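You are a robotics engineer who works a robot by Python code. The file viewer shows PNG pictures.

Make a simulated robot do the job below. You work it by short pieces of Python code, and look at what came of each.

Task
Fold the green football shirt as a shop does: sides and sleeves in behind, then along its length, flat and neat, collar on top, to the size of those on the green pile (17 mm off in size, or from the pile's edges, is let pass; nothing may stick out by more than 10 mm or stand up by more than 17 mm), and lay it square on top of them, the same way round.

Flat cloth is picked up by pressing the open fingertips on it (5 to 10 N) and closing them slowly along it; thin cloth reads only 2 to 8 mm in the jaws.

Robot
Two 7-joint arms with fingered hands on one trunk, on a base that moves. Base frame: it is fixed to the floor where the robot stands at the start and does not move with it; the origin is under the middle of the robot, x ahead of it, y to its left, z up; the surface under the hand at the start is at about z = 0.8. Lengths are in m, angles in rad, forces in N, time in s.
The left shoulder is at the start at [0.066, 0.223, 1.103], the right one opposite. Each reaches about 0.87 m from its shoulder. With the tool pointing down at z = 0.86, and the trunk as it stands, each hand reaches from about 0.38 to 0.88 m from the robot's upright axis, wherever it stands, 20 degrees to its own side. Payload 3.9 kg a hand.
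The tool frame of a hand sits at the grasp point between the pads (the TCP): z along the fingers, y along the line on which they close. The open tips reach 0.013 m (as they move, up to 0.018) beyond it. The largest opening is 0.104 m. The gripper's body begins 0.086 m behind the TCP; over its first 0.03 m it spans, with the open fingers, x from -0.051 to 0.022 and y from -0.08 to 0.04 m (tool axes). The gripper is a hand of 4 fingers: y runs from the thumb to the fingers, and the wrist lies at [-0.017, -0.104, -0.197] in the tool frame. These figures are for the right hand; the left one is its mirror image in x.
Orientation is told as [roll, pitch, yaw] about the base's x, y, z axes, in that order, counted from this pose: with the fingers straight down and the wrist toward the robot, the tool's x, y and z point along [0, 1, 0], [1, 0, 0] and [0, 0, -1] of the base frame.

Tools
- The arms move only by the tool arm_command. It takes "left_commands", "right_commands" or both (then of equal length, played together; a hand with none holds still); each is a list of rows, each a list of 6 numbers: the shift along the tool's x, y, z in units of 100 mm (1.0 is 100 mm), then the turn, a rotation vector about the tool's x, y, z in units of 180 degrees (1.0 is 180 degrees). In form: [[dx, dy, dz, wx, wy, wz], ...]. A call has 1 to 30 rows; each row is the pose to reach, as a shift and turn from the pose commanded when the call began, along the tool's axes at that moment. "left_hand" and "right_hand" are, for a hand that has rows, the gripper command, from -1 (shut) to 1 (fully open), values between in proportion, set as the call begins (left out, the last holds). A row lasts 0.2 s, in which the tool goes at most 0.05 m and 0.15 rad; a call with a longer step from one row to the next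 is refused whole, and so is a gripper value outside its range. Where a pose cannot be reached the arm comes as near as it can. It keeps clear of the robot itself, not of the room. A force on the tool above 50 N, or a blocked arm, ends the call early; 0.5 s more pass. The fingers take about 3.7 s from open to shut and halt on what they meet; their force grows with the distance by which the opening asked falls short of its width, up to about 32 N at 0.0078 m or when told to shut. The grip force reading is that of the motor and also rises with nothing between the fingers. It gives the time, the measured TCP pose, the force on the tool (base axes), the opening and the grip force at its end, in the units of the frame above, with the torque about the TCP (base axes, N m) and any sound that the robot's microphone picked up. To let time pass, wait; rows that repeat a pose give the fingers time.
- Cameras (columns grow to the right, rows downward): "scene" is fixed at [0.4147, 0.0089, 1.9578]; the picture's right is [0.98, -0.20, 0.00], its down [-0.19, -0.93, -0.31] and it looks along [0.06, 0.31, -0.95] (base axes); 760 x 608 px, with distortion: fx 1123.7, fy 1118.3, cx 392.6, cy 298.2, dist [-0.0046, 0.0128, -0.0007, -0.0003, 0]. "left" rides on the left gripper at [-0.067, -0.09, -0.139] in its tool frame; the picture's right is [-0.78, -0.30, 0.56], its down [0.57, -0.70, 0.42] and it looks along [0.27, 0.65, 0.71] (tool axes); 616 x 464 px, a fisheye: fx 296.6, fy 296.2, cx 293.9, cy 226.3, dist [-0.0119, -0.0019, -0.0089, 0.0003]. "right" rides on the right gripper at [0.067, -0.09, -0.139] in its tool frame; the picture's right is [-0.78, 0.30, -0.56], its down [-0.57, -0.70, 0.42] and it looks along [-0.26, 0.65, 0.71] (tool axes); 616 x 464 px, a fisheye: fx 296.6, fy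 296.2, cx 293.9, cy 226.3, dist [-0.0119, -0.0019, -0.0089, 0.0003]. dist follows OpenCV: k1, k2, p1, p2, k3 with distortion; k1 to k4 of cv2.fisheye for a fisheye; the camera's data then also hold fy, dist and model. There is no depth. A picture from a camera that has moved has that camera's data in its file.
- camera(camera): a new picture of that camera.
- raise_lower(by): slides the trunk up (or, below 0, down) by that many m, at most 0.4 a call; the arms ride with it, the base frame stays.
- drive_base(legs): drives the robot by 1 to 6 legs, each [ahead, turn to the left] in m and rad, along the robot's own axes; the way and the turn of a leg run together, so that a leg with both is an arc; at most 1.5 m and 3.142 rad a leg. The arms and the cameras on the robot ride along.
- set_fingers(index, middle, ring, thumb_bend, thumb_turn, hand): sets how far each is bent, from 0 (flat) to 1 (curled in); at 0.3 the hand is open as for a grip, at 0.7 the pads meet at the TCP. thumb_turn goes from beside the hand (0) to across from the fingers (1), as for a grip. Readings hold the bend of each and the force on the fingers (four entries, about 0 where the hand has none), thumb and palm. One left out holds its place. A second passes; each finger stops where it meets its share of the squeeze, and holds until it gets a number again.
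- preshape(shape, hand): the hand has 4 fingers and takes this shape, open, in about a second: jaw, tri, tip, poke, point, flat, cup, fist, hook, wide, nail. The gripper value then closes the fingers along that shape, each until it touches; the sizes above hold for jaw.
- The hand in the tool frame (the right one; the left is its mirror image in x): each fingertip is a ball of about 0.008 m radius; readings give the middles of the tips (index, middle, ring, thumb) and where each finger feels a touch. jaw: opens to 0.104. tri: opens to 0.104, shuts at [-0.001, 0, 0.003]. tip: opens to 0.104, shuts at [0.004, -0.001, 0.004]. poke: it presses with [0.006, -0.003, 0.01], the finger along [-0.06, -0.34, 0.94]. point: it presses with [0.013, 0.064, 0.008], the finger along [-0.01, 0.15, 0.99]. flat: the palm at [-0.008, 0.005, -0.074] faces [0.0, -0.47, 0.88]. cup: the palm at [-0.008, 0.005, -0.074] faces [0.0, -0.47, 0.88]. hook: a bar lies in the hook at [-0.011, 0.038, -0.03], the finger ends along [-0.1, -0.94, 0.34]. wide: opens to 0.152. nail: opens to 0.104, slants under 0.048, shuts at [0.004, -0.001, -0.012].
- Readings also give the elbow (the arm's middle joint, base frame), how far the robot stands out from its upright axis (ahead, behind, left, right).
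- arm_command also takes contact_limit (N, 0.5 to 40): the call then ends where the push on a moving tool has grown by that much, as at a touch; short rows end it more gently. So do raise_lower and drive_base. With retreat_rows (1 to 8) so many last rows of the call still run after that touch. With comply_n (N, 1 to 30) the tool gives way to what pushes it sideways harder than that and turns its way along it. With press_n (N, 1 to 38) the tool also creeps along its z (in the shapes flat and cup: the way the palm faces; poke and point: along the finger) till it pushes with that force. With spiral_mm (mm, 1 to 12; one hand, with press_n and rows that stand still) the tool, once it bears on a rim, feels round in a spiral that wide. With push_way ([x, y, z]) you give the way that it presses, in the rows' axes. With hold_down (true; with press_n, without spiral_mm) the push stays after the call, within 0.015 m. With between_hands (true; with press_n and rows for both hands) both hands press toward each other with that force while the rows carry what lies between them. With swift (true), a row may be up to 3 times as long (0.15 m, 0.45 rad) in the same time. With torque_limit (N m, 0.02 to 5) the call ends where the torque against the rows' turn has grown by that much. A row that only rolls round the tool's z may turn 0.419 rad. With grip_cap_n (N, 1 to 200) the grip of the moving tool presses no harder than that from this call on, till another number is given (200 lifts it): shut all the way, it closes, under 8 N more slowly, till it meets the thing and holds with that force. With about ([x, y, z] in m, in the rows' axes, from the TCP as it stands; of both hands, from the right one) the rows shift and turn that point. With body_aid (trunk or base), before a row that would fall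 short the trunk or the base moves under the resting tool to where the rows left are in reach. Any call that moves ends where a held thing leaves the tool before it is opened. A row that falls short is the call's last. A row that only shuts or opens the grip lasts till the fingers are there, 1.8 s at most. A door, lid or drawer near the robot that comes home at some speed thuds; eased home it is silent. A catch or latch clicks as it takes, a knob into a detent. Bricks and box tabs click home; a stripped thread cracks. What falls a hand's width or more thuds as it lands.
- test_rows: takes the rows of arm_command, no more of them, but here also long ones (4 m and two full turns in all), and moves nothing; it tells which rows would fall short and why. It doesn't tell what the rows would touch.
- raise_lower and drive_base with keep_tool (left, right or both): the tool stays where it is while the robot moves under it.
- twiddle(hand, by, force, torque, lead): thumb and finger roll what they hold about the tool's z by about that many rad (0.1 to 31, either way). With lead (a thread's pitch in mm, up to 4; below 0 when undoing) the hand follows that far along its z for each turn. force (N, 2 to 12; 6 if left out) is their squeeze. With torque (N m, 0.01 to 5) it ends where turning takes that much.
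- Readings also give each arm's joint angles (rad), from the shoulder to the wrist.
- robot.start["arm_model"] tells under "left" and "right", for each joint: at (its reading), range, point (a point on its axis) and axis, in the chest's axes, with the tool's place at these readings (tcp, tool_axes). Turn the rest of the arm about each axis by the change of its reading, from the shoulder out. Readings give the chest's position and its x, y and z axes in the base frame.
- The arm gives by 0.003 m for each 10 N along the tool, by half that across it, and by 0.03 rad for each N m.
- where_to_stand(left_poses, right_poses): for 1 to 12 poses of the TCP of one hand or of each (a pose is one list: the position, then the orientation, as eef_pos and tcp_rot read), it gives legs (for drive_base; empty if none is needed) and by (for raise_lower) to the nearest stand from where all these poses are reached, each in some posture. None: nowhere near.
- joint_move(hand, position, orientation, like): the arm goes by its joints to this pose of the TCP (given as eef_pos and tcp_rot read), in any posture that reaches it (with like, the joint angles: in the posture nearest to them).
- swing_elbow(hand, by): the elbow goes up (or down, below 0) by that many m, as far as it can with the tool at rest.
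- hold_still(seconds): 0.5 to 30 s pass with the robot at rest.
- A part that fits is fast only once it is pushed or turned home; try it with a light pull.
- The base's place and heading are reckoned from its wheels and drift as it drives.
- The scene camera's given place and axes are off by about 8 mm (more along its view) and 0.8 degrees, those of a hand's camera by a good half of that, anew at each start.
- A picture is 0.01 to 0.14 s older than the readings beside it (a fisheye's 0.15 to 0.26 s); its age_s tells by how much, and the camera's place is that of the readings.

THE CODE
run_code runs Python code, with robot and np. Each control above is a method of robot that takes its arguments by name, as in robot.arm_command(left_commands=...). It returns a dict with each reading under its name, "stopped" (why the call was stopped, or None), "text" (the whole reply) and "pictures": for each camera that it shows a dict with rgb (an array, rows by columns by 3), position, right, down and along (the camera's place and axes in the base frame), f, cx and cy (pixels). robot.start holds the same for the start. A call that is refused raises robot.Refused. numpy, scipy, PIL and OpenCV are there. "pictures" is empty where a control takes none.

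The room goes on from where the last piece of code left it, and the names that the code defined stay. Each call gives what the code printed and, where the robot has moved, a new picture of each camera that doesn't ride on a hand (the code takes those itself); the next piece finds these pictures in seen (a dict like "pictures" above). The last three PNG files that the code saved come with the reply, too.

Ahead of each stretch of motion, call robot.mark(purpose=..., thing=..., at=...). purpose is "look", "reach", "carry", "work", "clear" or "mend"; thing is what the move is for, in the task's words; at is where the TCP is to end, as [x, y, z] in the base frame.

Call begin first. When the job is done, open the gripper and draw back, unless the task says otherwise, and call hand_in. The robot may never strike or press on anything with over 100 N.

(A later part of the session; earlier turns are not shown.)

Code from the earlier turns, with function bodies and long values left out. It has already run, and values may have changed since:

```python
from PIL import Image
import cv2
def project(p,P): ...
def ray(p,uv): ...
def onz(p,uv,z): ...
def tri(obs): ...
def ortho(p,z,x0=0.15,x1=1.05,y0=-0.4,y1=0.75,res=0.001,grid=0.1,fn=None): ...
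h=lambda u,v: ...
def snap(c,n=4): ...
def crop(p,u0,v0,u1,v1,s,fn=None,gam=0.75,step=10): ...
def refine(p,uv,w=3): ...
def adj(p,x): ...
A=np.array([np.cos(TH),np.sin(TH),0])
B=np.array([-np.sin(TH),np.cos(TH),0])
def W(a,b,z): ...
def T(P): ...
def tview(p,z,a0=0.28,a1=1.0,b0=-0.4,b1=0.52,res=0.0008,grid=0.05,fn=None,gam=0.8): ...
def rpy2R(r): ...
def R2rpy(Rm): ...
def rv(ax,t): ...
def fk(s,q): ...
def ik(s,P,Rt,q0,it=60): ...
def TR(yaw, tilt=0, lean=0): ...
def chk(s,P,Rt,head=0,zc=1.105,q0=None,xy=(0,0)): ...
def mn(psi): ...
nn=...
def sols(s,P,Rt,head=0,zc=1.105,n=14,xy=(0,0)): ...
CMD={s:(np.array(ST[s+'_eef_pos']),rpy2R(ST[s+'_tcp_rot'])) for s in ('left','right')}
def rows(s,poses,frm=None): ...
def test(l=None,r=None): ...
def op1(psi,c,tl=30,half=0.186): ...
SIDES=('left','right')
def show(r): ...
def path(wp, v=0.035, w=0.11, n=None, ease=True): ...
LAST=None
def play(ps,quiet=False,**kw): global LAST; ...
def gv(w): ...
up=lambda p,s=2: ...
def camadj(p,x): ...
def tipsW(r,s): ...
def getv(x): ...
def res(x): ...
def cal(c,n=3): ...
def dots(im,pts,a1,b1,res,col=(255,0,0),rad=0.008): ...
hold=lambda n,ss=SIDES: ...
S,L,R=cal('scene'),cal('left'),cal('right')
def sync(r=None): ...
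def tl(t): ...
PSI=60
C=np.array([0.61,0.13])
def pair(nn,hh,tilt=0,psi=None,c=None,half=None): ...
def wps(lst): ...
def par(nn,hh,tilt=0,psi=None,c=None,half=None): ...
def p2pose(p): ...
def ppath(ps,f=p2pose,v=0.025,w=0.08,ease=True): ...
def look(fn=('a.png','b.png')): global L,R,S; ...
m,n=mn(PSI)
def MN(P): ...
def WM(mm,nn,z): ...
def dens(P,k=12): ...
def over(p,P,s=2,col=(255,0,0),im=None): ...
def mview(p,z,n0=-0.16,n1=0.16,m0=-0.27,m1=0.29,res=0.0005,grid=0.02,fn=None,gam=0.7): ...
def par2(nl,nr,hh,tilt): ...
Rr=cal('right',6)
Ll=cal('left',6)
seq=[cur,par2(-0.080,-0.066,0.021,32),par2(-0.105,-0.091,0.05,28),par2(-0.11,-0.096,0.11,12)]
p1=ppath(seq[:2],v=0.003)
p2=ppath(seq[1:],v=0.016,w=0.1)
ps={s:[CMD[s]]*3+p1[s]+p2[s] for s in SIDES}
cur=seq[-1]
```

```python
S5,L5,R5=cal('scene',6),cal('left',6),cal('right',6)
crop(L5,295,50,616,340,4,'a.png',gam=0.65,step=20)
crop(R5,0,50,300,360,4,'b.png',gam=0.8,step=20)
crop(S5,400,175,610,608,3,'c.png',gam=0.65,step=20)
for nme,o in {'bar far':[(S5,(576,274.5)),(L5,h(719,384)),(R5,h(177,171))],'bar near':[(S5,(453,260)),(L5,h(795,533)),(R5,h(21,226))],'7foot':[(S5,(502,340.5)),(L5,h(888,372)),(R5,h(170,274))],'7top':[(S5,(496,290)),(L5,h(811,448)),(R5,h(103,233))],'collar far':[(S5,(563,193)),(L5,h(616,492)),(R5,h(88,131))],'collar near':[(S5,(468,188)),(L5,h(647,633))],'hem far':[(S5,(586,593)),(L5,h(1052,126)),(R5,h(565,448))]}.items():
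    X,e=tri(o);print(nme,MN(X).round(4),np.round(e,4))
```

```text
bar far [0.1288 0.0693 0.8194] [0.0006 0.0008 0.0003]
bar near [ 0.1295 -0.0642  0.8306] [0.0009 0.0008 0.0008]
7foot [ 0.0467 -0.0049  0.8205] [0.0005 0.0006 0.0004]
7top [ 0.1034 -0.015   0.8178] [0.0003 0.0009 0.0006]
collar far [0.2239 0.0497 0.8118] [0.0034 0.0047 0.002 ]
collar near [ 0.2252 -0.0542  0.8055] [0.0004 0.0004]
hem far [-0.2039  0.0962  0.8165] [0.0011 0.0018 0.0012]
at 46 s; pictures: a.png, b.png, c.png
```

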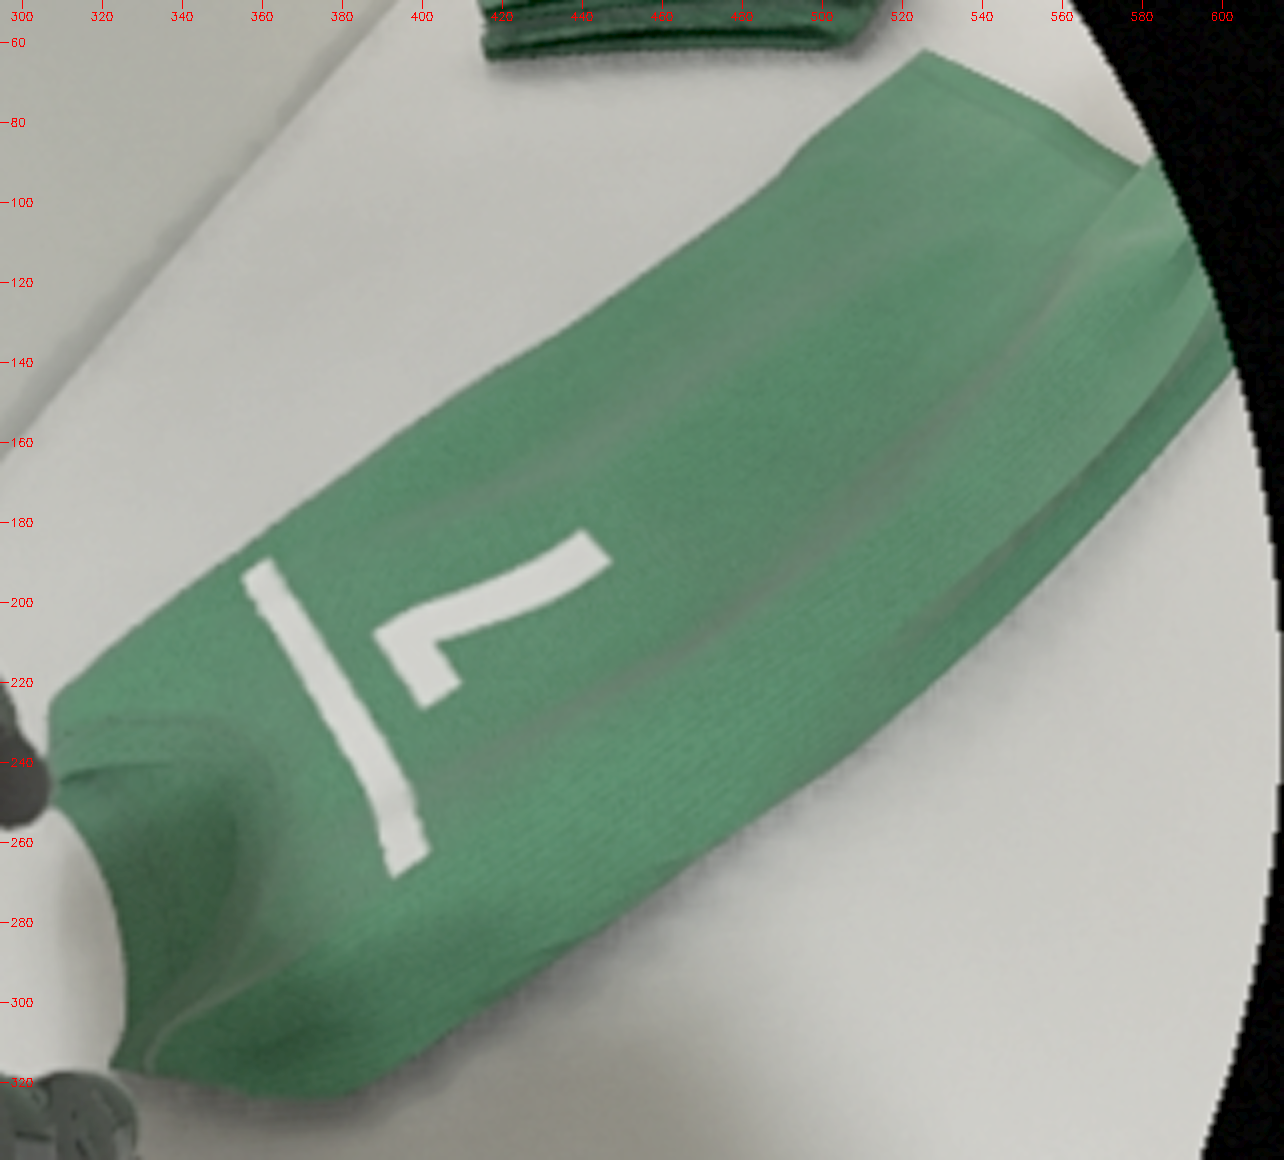

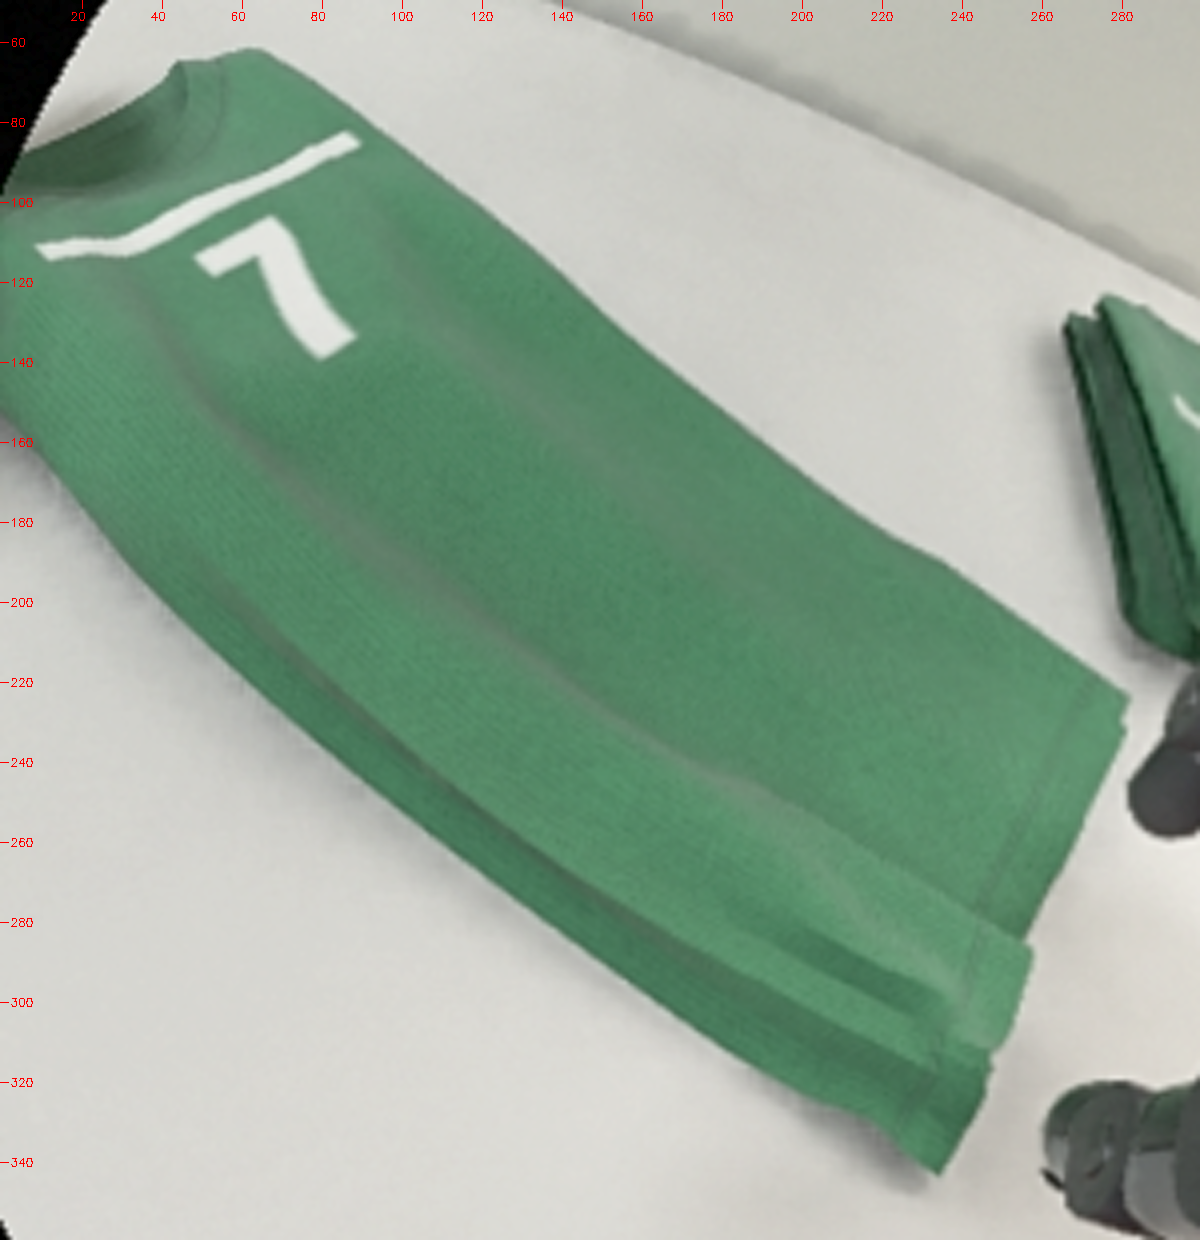

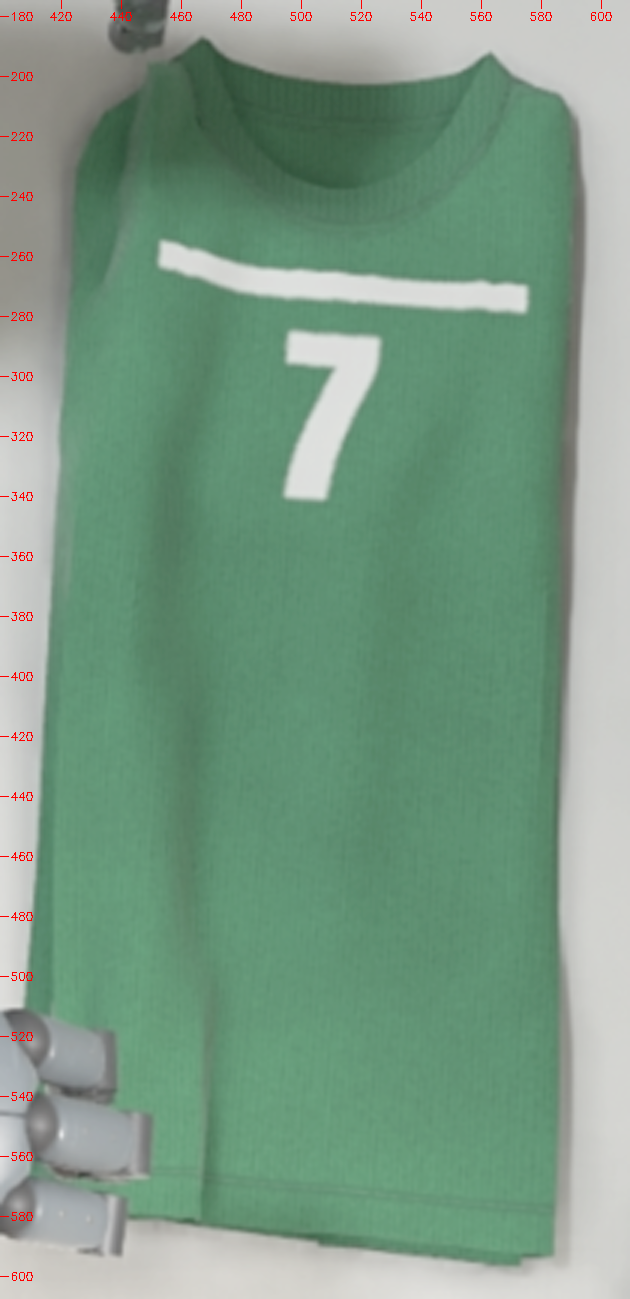

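```python
sync()
def edge_n(mm): return np.interp(mm,[-0.2,0.16],[-0.085,-0.098])
def patpose(s,mm,z,inset=0.017):
    return (WM(mm,edge_n(mm)+inset-0.029,z),TR(PSI+2-90,0))
robot.mark(purpose='work',thing='green football shirt',at=list(patpose('left',0.135,0.825)[0]))
play(path({'left':[patpose('left',0.14,0.87),patpose('left',0.135,0.842)],'right':[patpose('right',-0.162,0.87),patpose('right',-0.158,0.842)]},v=0.025),quiet=True)
r=play(hold(9),press_n=8)
print(r['left_wrist_torque'],r['right_wrist_torque'])
look()
mview(S,0.815,-0.14,0.16,fn='c.png')
```

```text
t 49.7 stopped None
left [0.5834 0.3013 0.8176] rot [ -0.1  -0.6 -15.6] F [-0.4, 0.8, 5.8] w 0.0433 g 0.0 ff [0.1, 0.0, 0.1, 0.1, 0.0, 0.0]
right [0.4458 0.0426 0.8183] rot [  0.5  -0.4 -15.8] F [0.5, -0.3, 5.8] w 0.0421 g 0.1 ff [0.0, 0.1, 0.1, 0.1, 0.0, 0.1]
[-0.06, -0.17, 0.04] [-0.04, -0.15, -0.02]
at 50 s; pictures: scene, a.png, b.png, c.png
```

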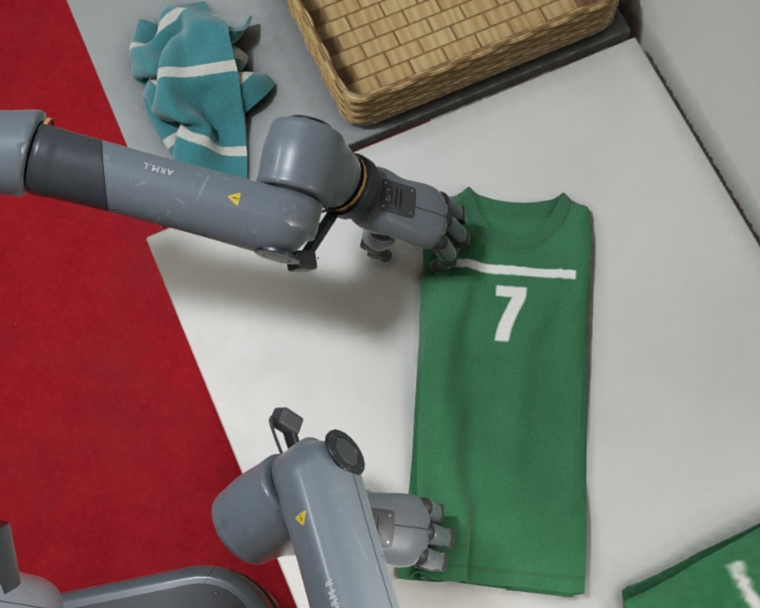

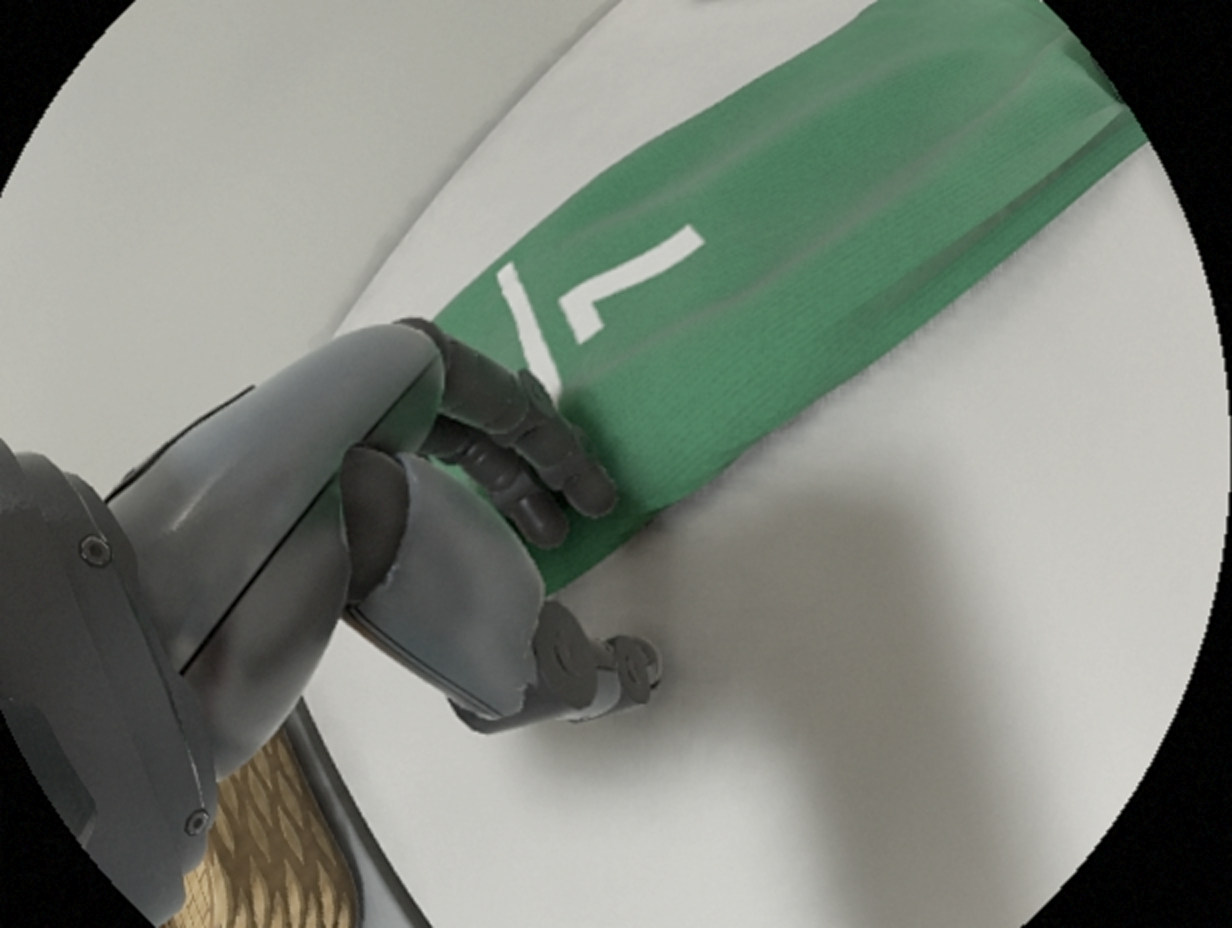

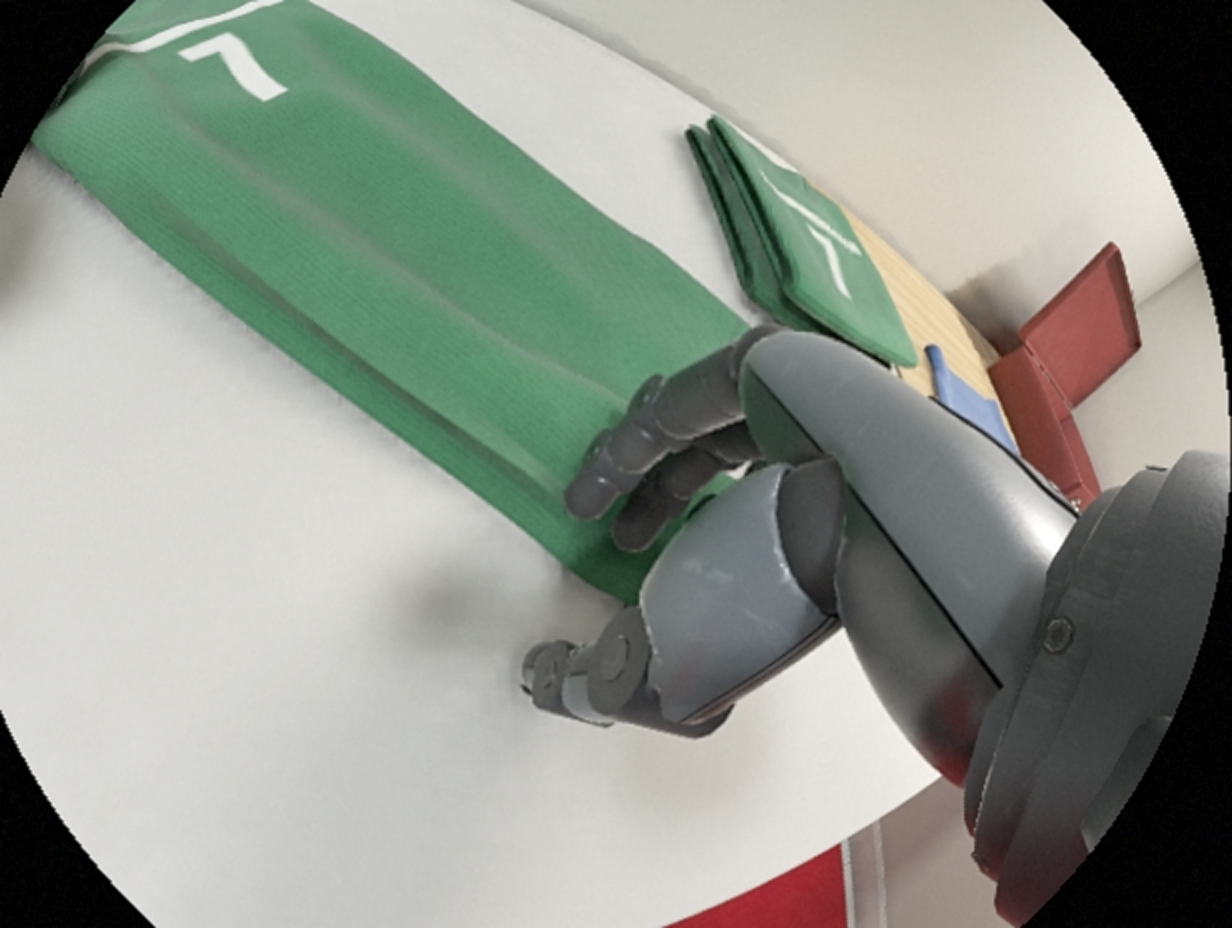

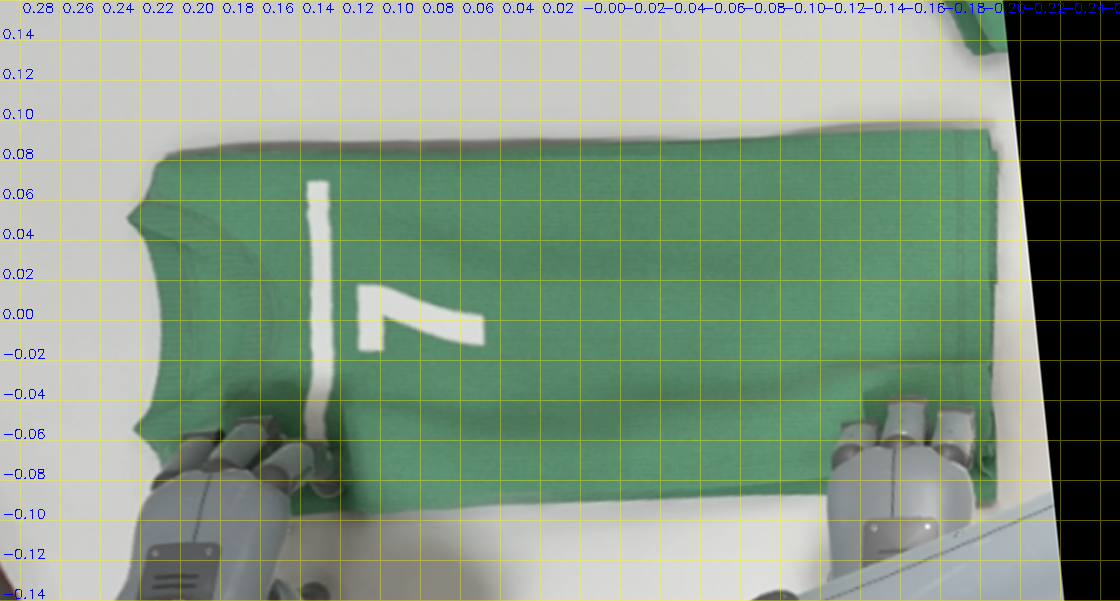

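```python
Sa,La,Ra=S,L,R
robot.mark(purpose='work',thing='green football shirt',at=list(patpose('left',0.085,0.87)[0]))
r=play(path({'left':[patpose('left',0.135,0.86),patpose('left',0.085,0.885)],'right':[patpose('right',-0.158,0.86),patpose('right',-0.108,0.885)]},v=0.025))
sync()
S,L,R=cal('scene',5),cal('left',5),cal('right',5)
crop(L,260,20,616,340,4,'a.png',gam=0.65,step=20)
crop(R,0,20,380,360,3,'b.png',gam=0.8,step=20)
mview(S,0.815,-0.14,0.16,fn='c.png')
```

```text
t 51.1 stopped None
left [0.5588 0.2572 0.8808] rot [ -0.2  -0.1 -15.6] F [-0.1, -0.1, 0.2] w 0.0423 g 0.1 ff [0.1, 0.0, 0.0, 0.0, 0.0, 0.0]
right [0.469  0.0862 0.8826] rot [  0.2  -0.1 -15.7] F [0.0, 0.0, 0.1] w 0.0421 g 0.0 ff [0.1, 0.1, 0.0, 0.0, 0.1, 0.1]
at 51 s; pictures: scene, a.png, b.png, c.png
```

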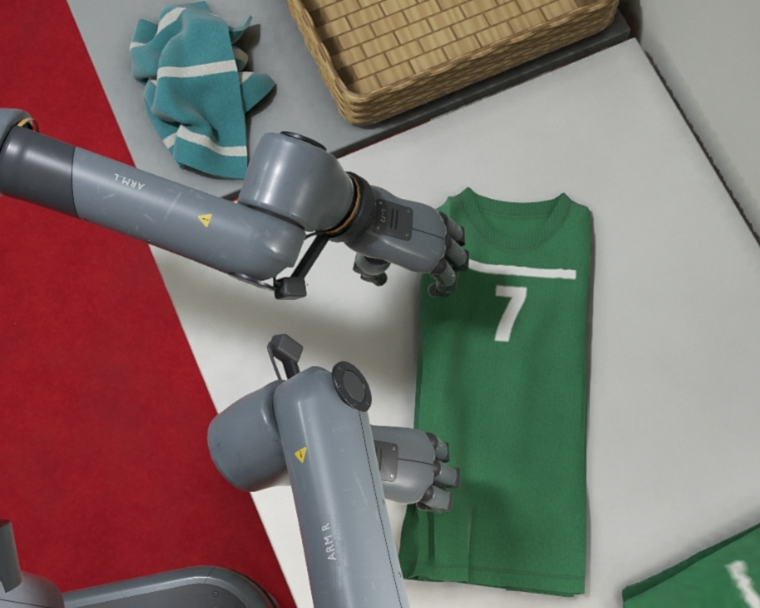

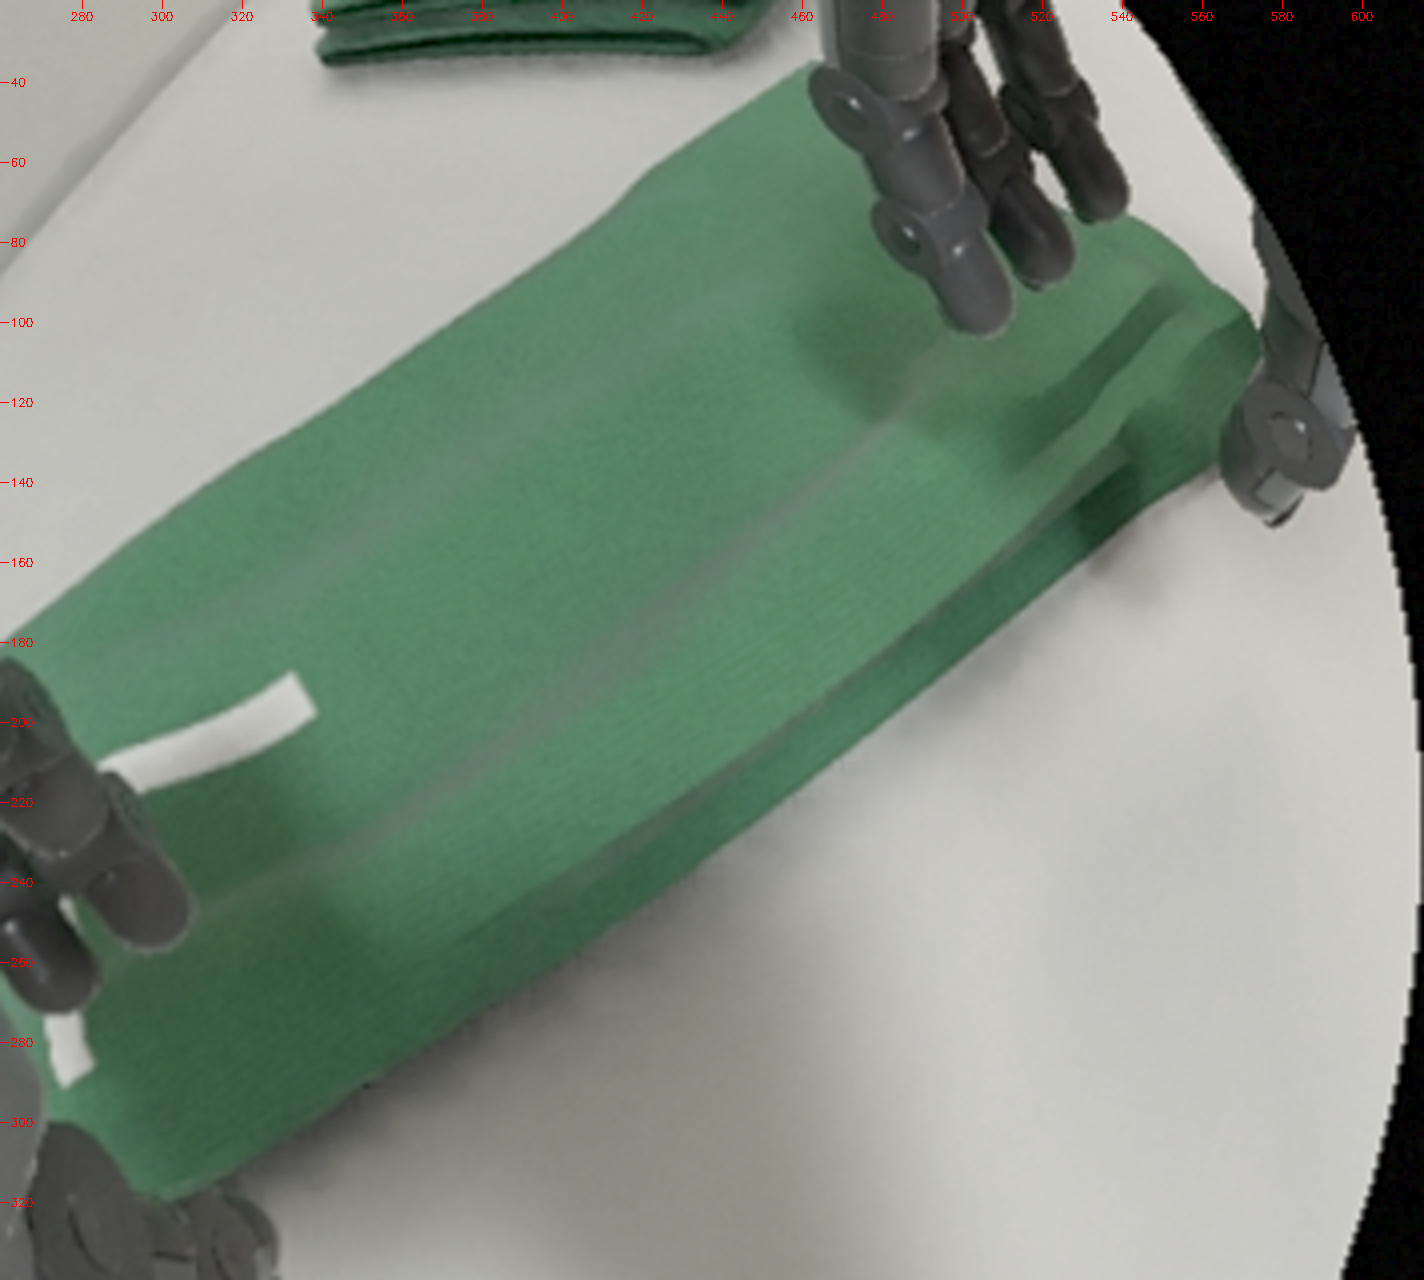

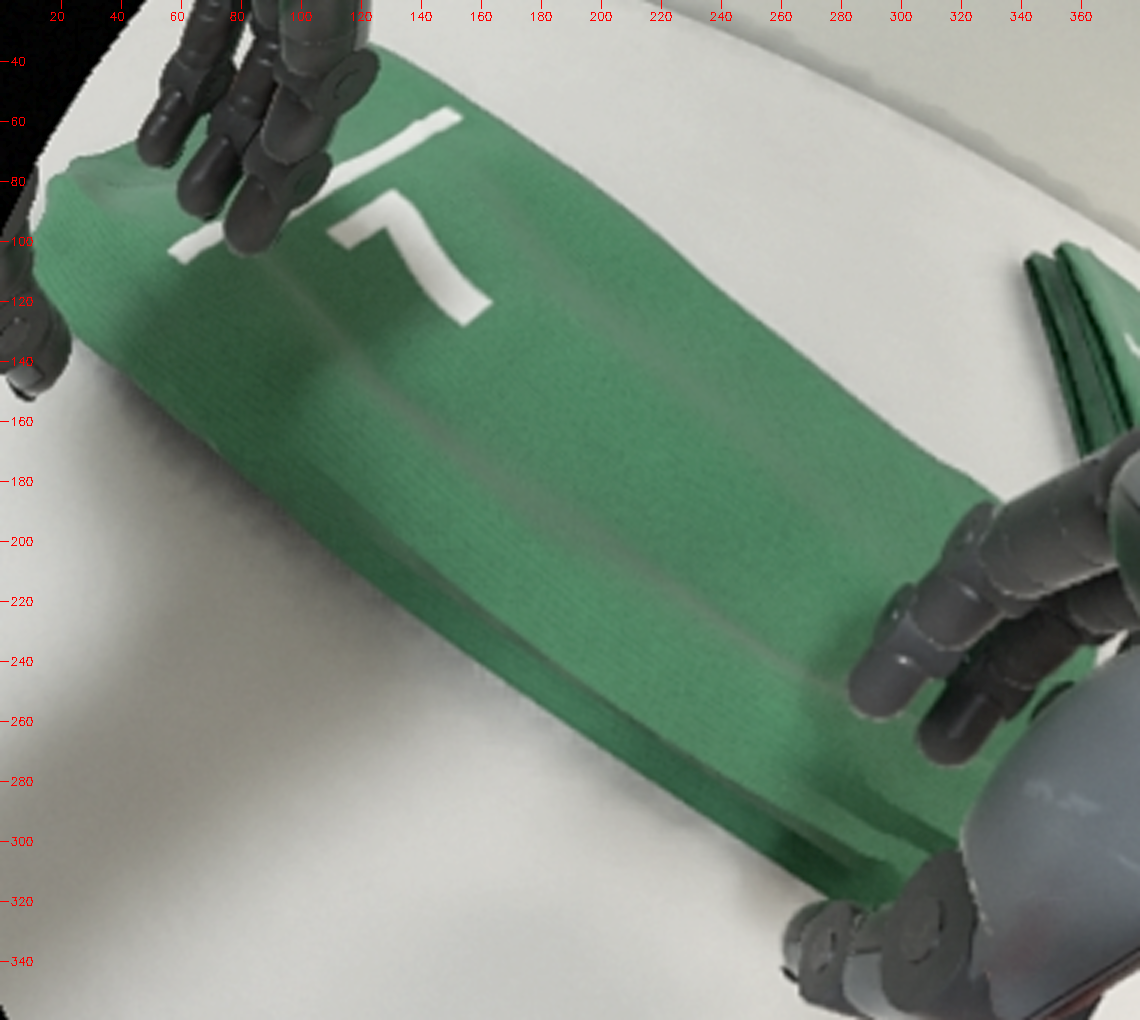

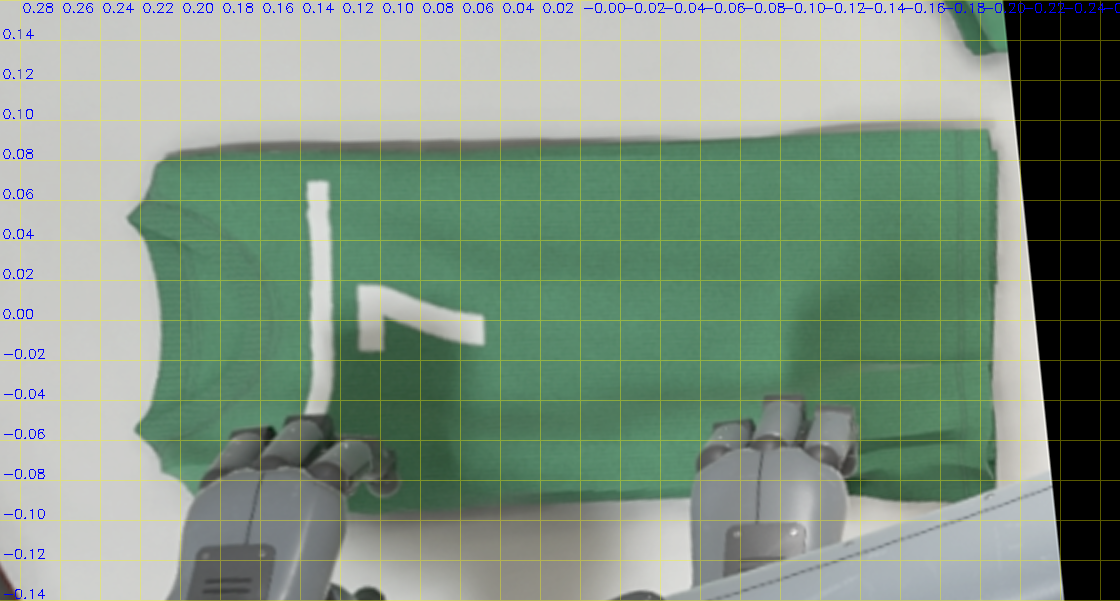

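```python
S6,L6,R6=cal('scene',8),cal('left',8),cal('right',8)
for nme,o in {'bar near':[(L6,(279.2,288.3)),(R6,(58,105))],'7foot':[(L6,(335.5,192.5)),(R6,(158.5,124)),(S6,(502,340.5))]}.items():
    X,e=tri(o);print(nme,MN(X).round(4),np.round(e,4))
from scipy.ndimage import gaussian_filter as gf
import matplotlib
matplotlib.use('Agg');import matplotlib.pyplot as plt
def samp(p,P,ch=None):
    uv=project(p,P).astype(np.float32); g=p['rgb'].astype(np.float32); g=np.log(g[...,1]+5)
    return cv2.remap(g,uv[...,0],uv[...,1],cv2.INTER_CUBIC)
def sweep(ps,grid,zs,s1=4,s2=10):
    sc=[]
    for z in zs:
        P=grid.copy();P[...,2]=z
        I=[samp(p,P) for p in ps];I=[gf(i,0.7)-gf(i,s1) for i in I]
        c=0;k=0
        for i in range(len(I)):
            for j in range(i):
                c=c+gf(I[i]*I[j],s2)/np.sqrt(gf(I[i]**2,s2)*gf(I[j]**2,s2)+1e-12);k+=1
        sc.append(c/k)
    sc=np.array(sc);return zs[sc.argmax(0)],sc.max(0)
mm,nn=np.meshgrid(np.arange(0.24,-0.22,-0.001),np.arange(0.11,-0.11,-0.001))
G=(C[0]+mm*m[0]+nn*n[0])[...,None]*A+(C[1]+mm*m[1]+nn*n[1])[...,None]*B
zs=np.arange(0.8,0.845,0.001)
Z,sc=sweep([L6,R6],G,zs,3,7)
fig,ax=plt.subplots(2,1,figsize=(12,11))
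im=ax[0].imshow(np.where(sc>0.3,Z,np.nan),extent=[0.24,-0.22,-0.11,0.11],cmap='turbo');plt.colorbar(im);ax[1].imshow(sc,extent=[0.24,-0.22,-0.11,0.11]);plt.tight_layout();plt.savefig('a.png');plt.close()
```

```text
bar near [ 0.1173 -0.0763  0.8421] [0.0016 0.0016]
7foot [ 0.0474 -0.0051  0.8192] [0.0027 0.0026 0.0008]
Traceback (most recent call last):
  File "code30", line 6, in <module>
    import matplotlib
ModuleNotFoundError: No module named 'matplotlib'
at 51 s; pictures: none, as the robot has not moved
```

```python
from scipy.ndimage import gaussian_filter as gf
def samp(p,P):
    uv=project(p,P).astype(np.float32); g=p['rgb'].astype(np.float32); g=np.log(g[...,1]+5)
    return cv2.remap(g,uv[...,0],uv[...,1],cv2.INTER_CUBIC)
def sweep(ps,grid,zs,s1=4,s2=10):
    sc=[]
    for z in zs:
        P=grid.copy();P[...,2]=z
        I=[samp(p,P) for p in ps];I=[gf(i,0.7)-gf(i,s1) for i in I]
        c=0;k=0
        for i in range(len(I)):
            for j in range(i):
                c=c+gf(I[i]*I[j],s2)/np.sqrt(gf(I[i]**2,s2)*gf(I[j]**2,s2)+1e-12);k+=1
        sc.append(c/k)
    sc=np.array(sc);return zs[sc.argmax(0)],sc.max(0)
def blobs(p,box):
    u0,v0,u1,v1=box; im=p['rgb'][v0:v1,u0:u1].astype(float)
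    return im
Image.fromarray(np.vstack([mview(c,0.82,-0.11,0.1,-0.02,0.24,0.0005) for c in (S6,L6,R6)])).save('a.png')
Image.fromarray(np.vstack([mview(c,0.82,-0.11,0.1,-0.02,0.24,0.0005) for c in (S5,L5,R5)])).save('b.png')
```

```text
at 51 s; pictures: a.png, b.png
```

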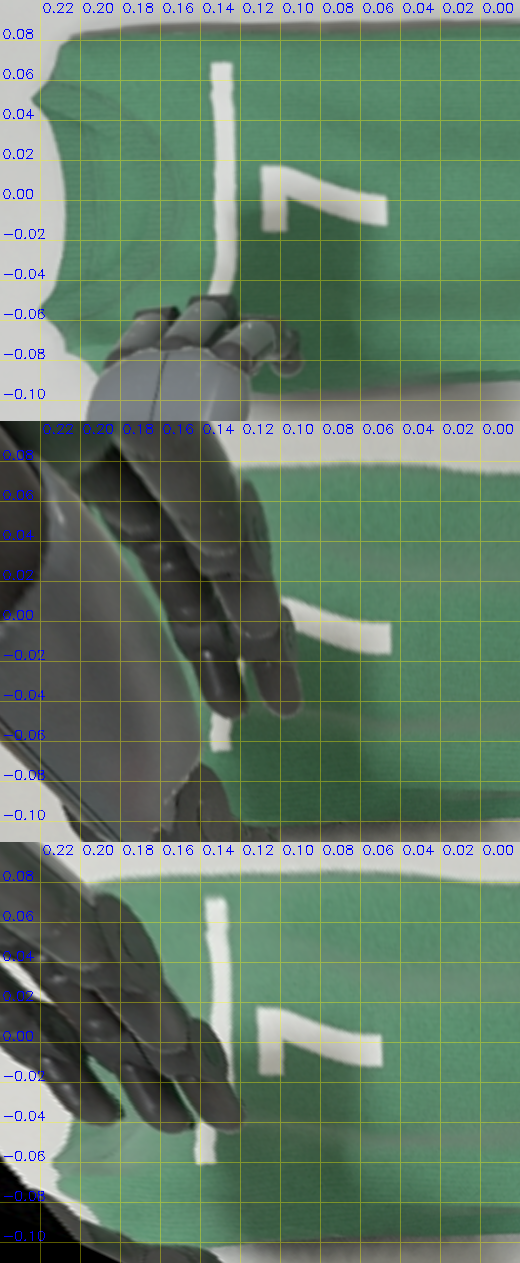

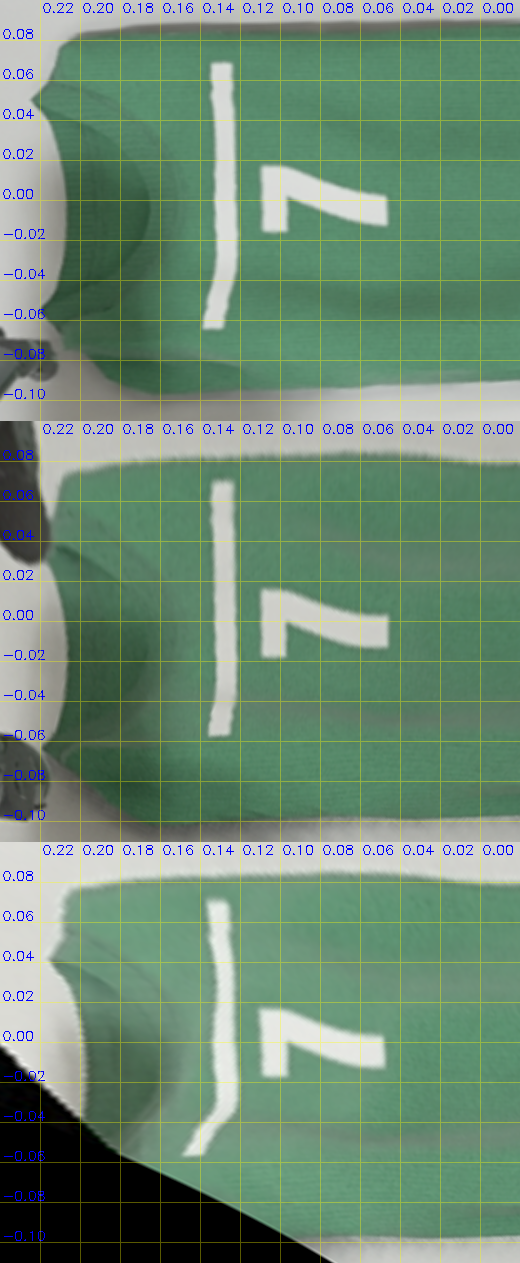

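```python
robot.mark(purpose='work',thing='green football shirt',at=list(patpose('left',0.078,0.82,0.021)[0]))
play(path({'left':[patpose('left',0.078,0.836,0.021)],'right':[patpose('right',-0.102,0.836,0.021)]},v=0.025),quiet=True)
r=play(hold(8),press_n=9)
r=play(path({'left':[patpose('left',0.08,0.86),patpose('left',0.12,0.93)],'right':[patpose('right',-0.104,0.86),patpose('right',-0.14,0.93)]},v=0.03))
sync()
S7,L7,R7=S,L,R=cal('scene',5),cal('left',5),cal('right',5)
crop(L,260,20,616,340,4,'a.png',gam=0.65,step=20)
crop(R,0,20,380,360,3,'b.png',gam=0.8,step=20)
mview(S,0.815,-0.14,0.16,fn='c.png')
```

```text
t 54.1 stopped None
left [0.5604 0.2487 0.817 ] rot [  0.3  -0.8 -15.5] F [0.1, 1.3, 7.5] w 0.043 g 0.2 ff [0.1, 0.0, 0.1, 0.0, 0.0, 0.0]
right [0.4753 0.0898 0.8186] rot [  0.2  -0.5 -15.4] F [0.7, 0.1, 7.4] w 0.0421 g 0.0 ff [0.0, 0.1, 0.1, 0.0, 0.0, 0.0]
t 56.1 stopped None
left [0.5744 0.2889 0.9265] rot [  0.3  -0.1 -15.6] F [0.0, -0.1, 0.0] w 0.043 g 0.1 ff [0.0, 0.0, 0.1, 0.0, 0.0, 0.1]
right [0.4534 0.0586 0.9262] rot [  0.1   0.  -15.3] F [0.1, 0.2, 0.1] w 0.0426 g 0.1 ff [0.0, 0.0, 0.1, 0.0, 0.0, 0.1]
at 56 s; pictures: scene, a.png, b.png, c.png
```

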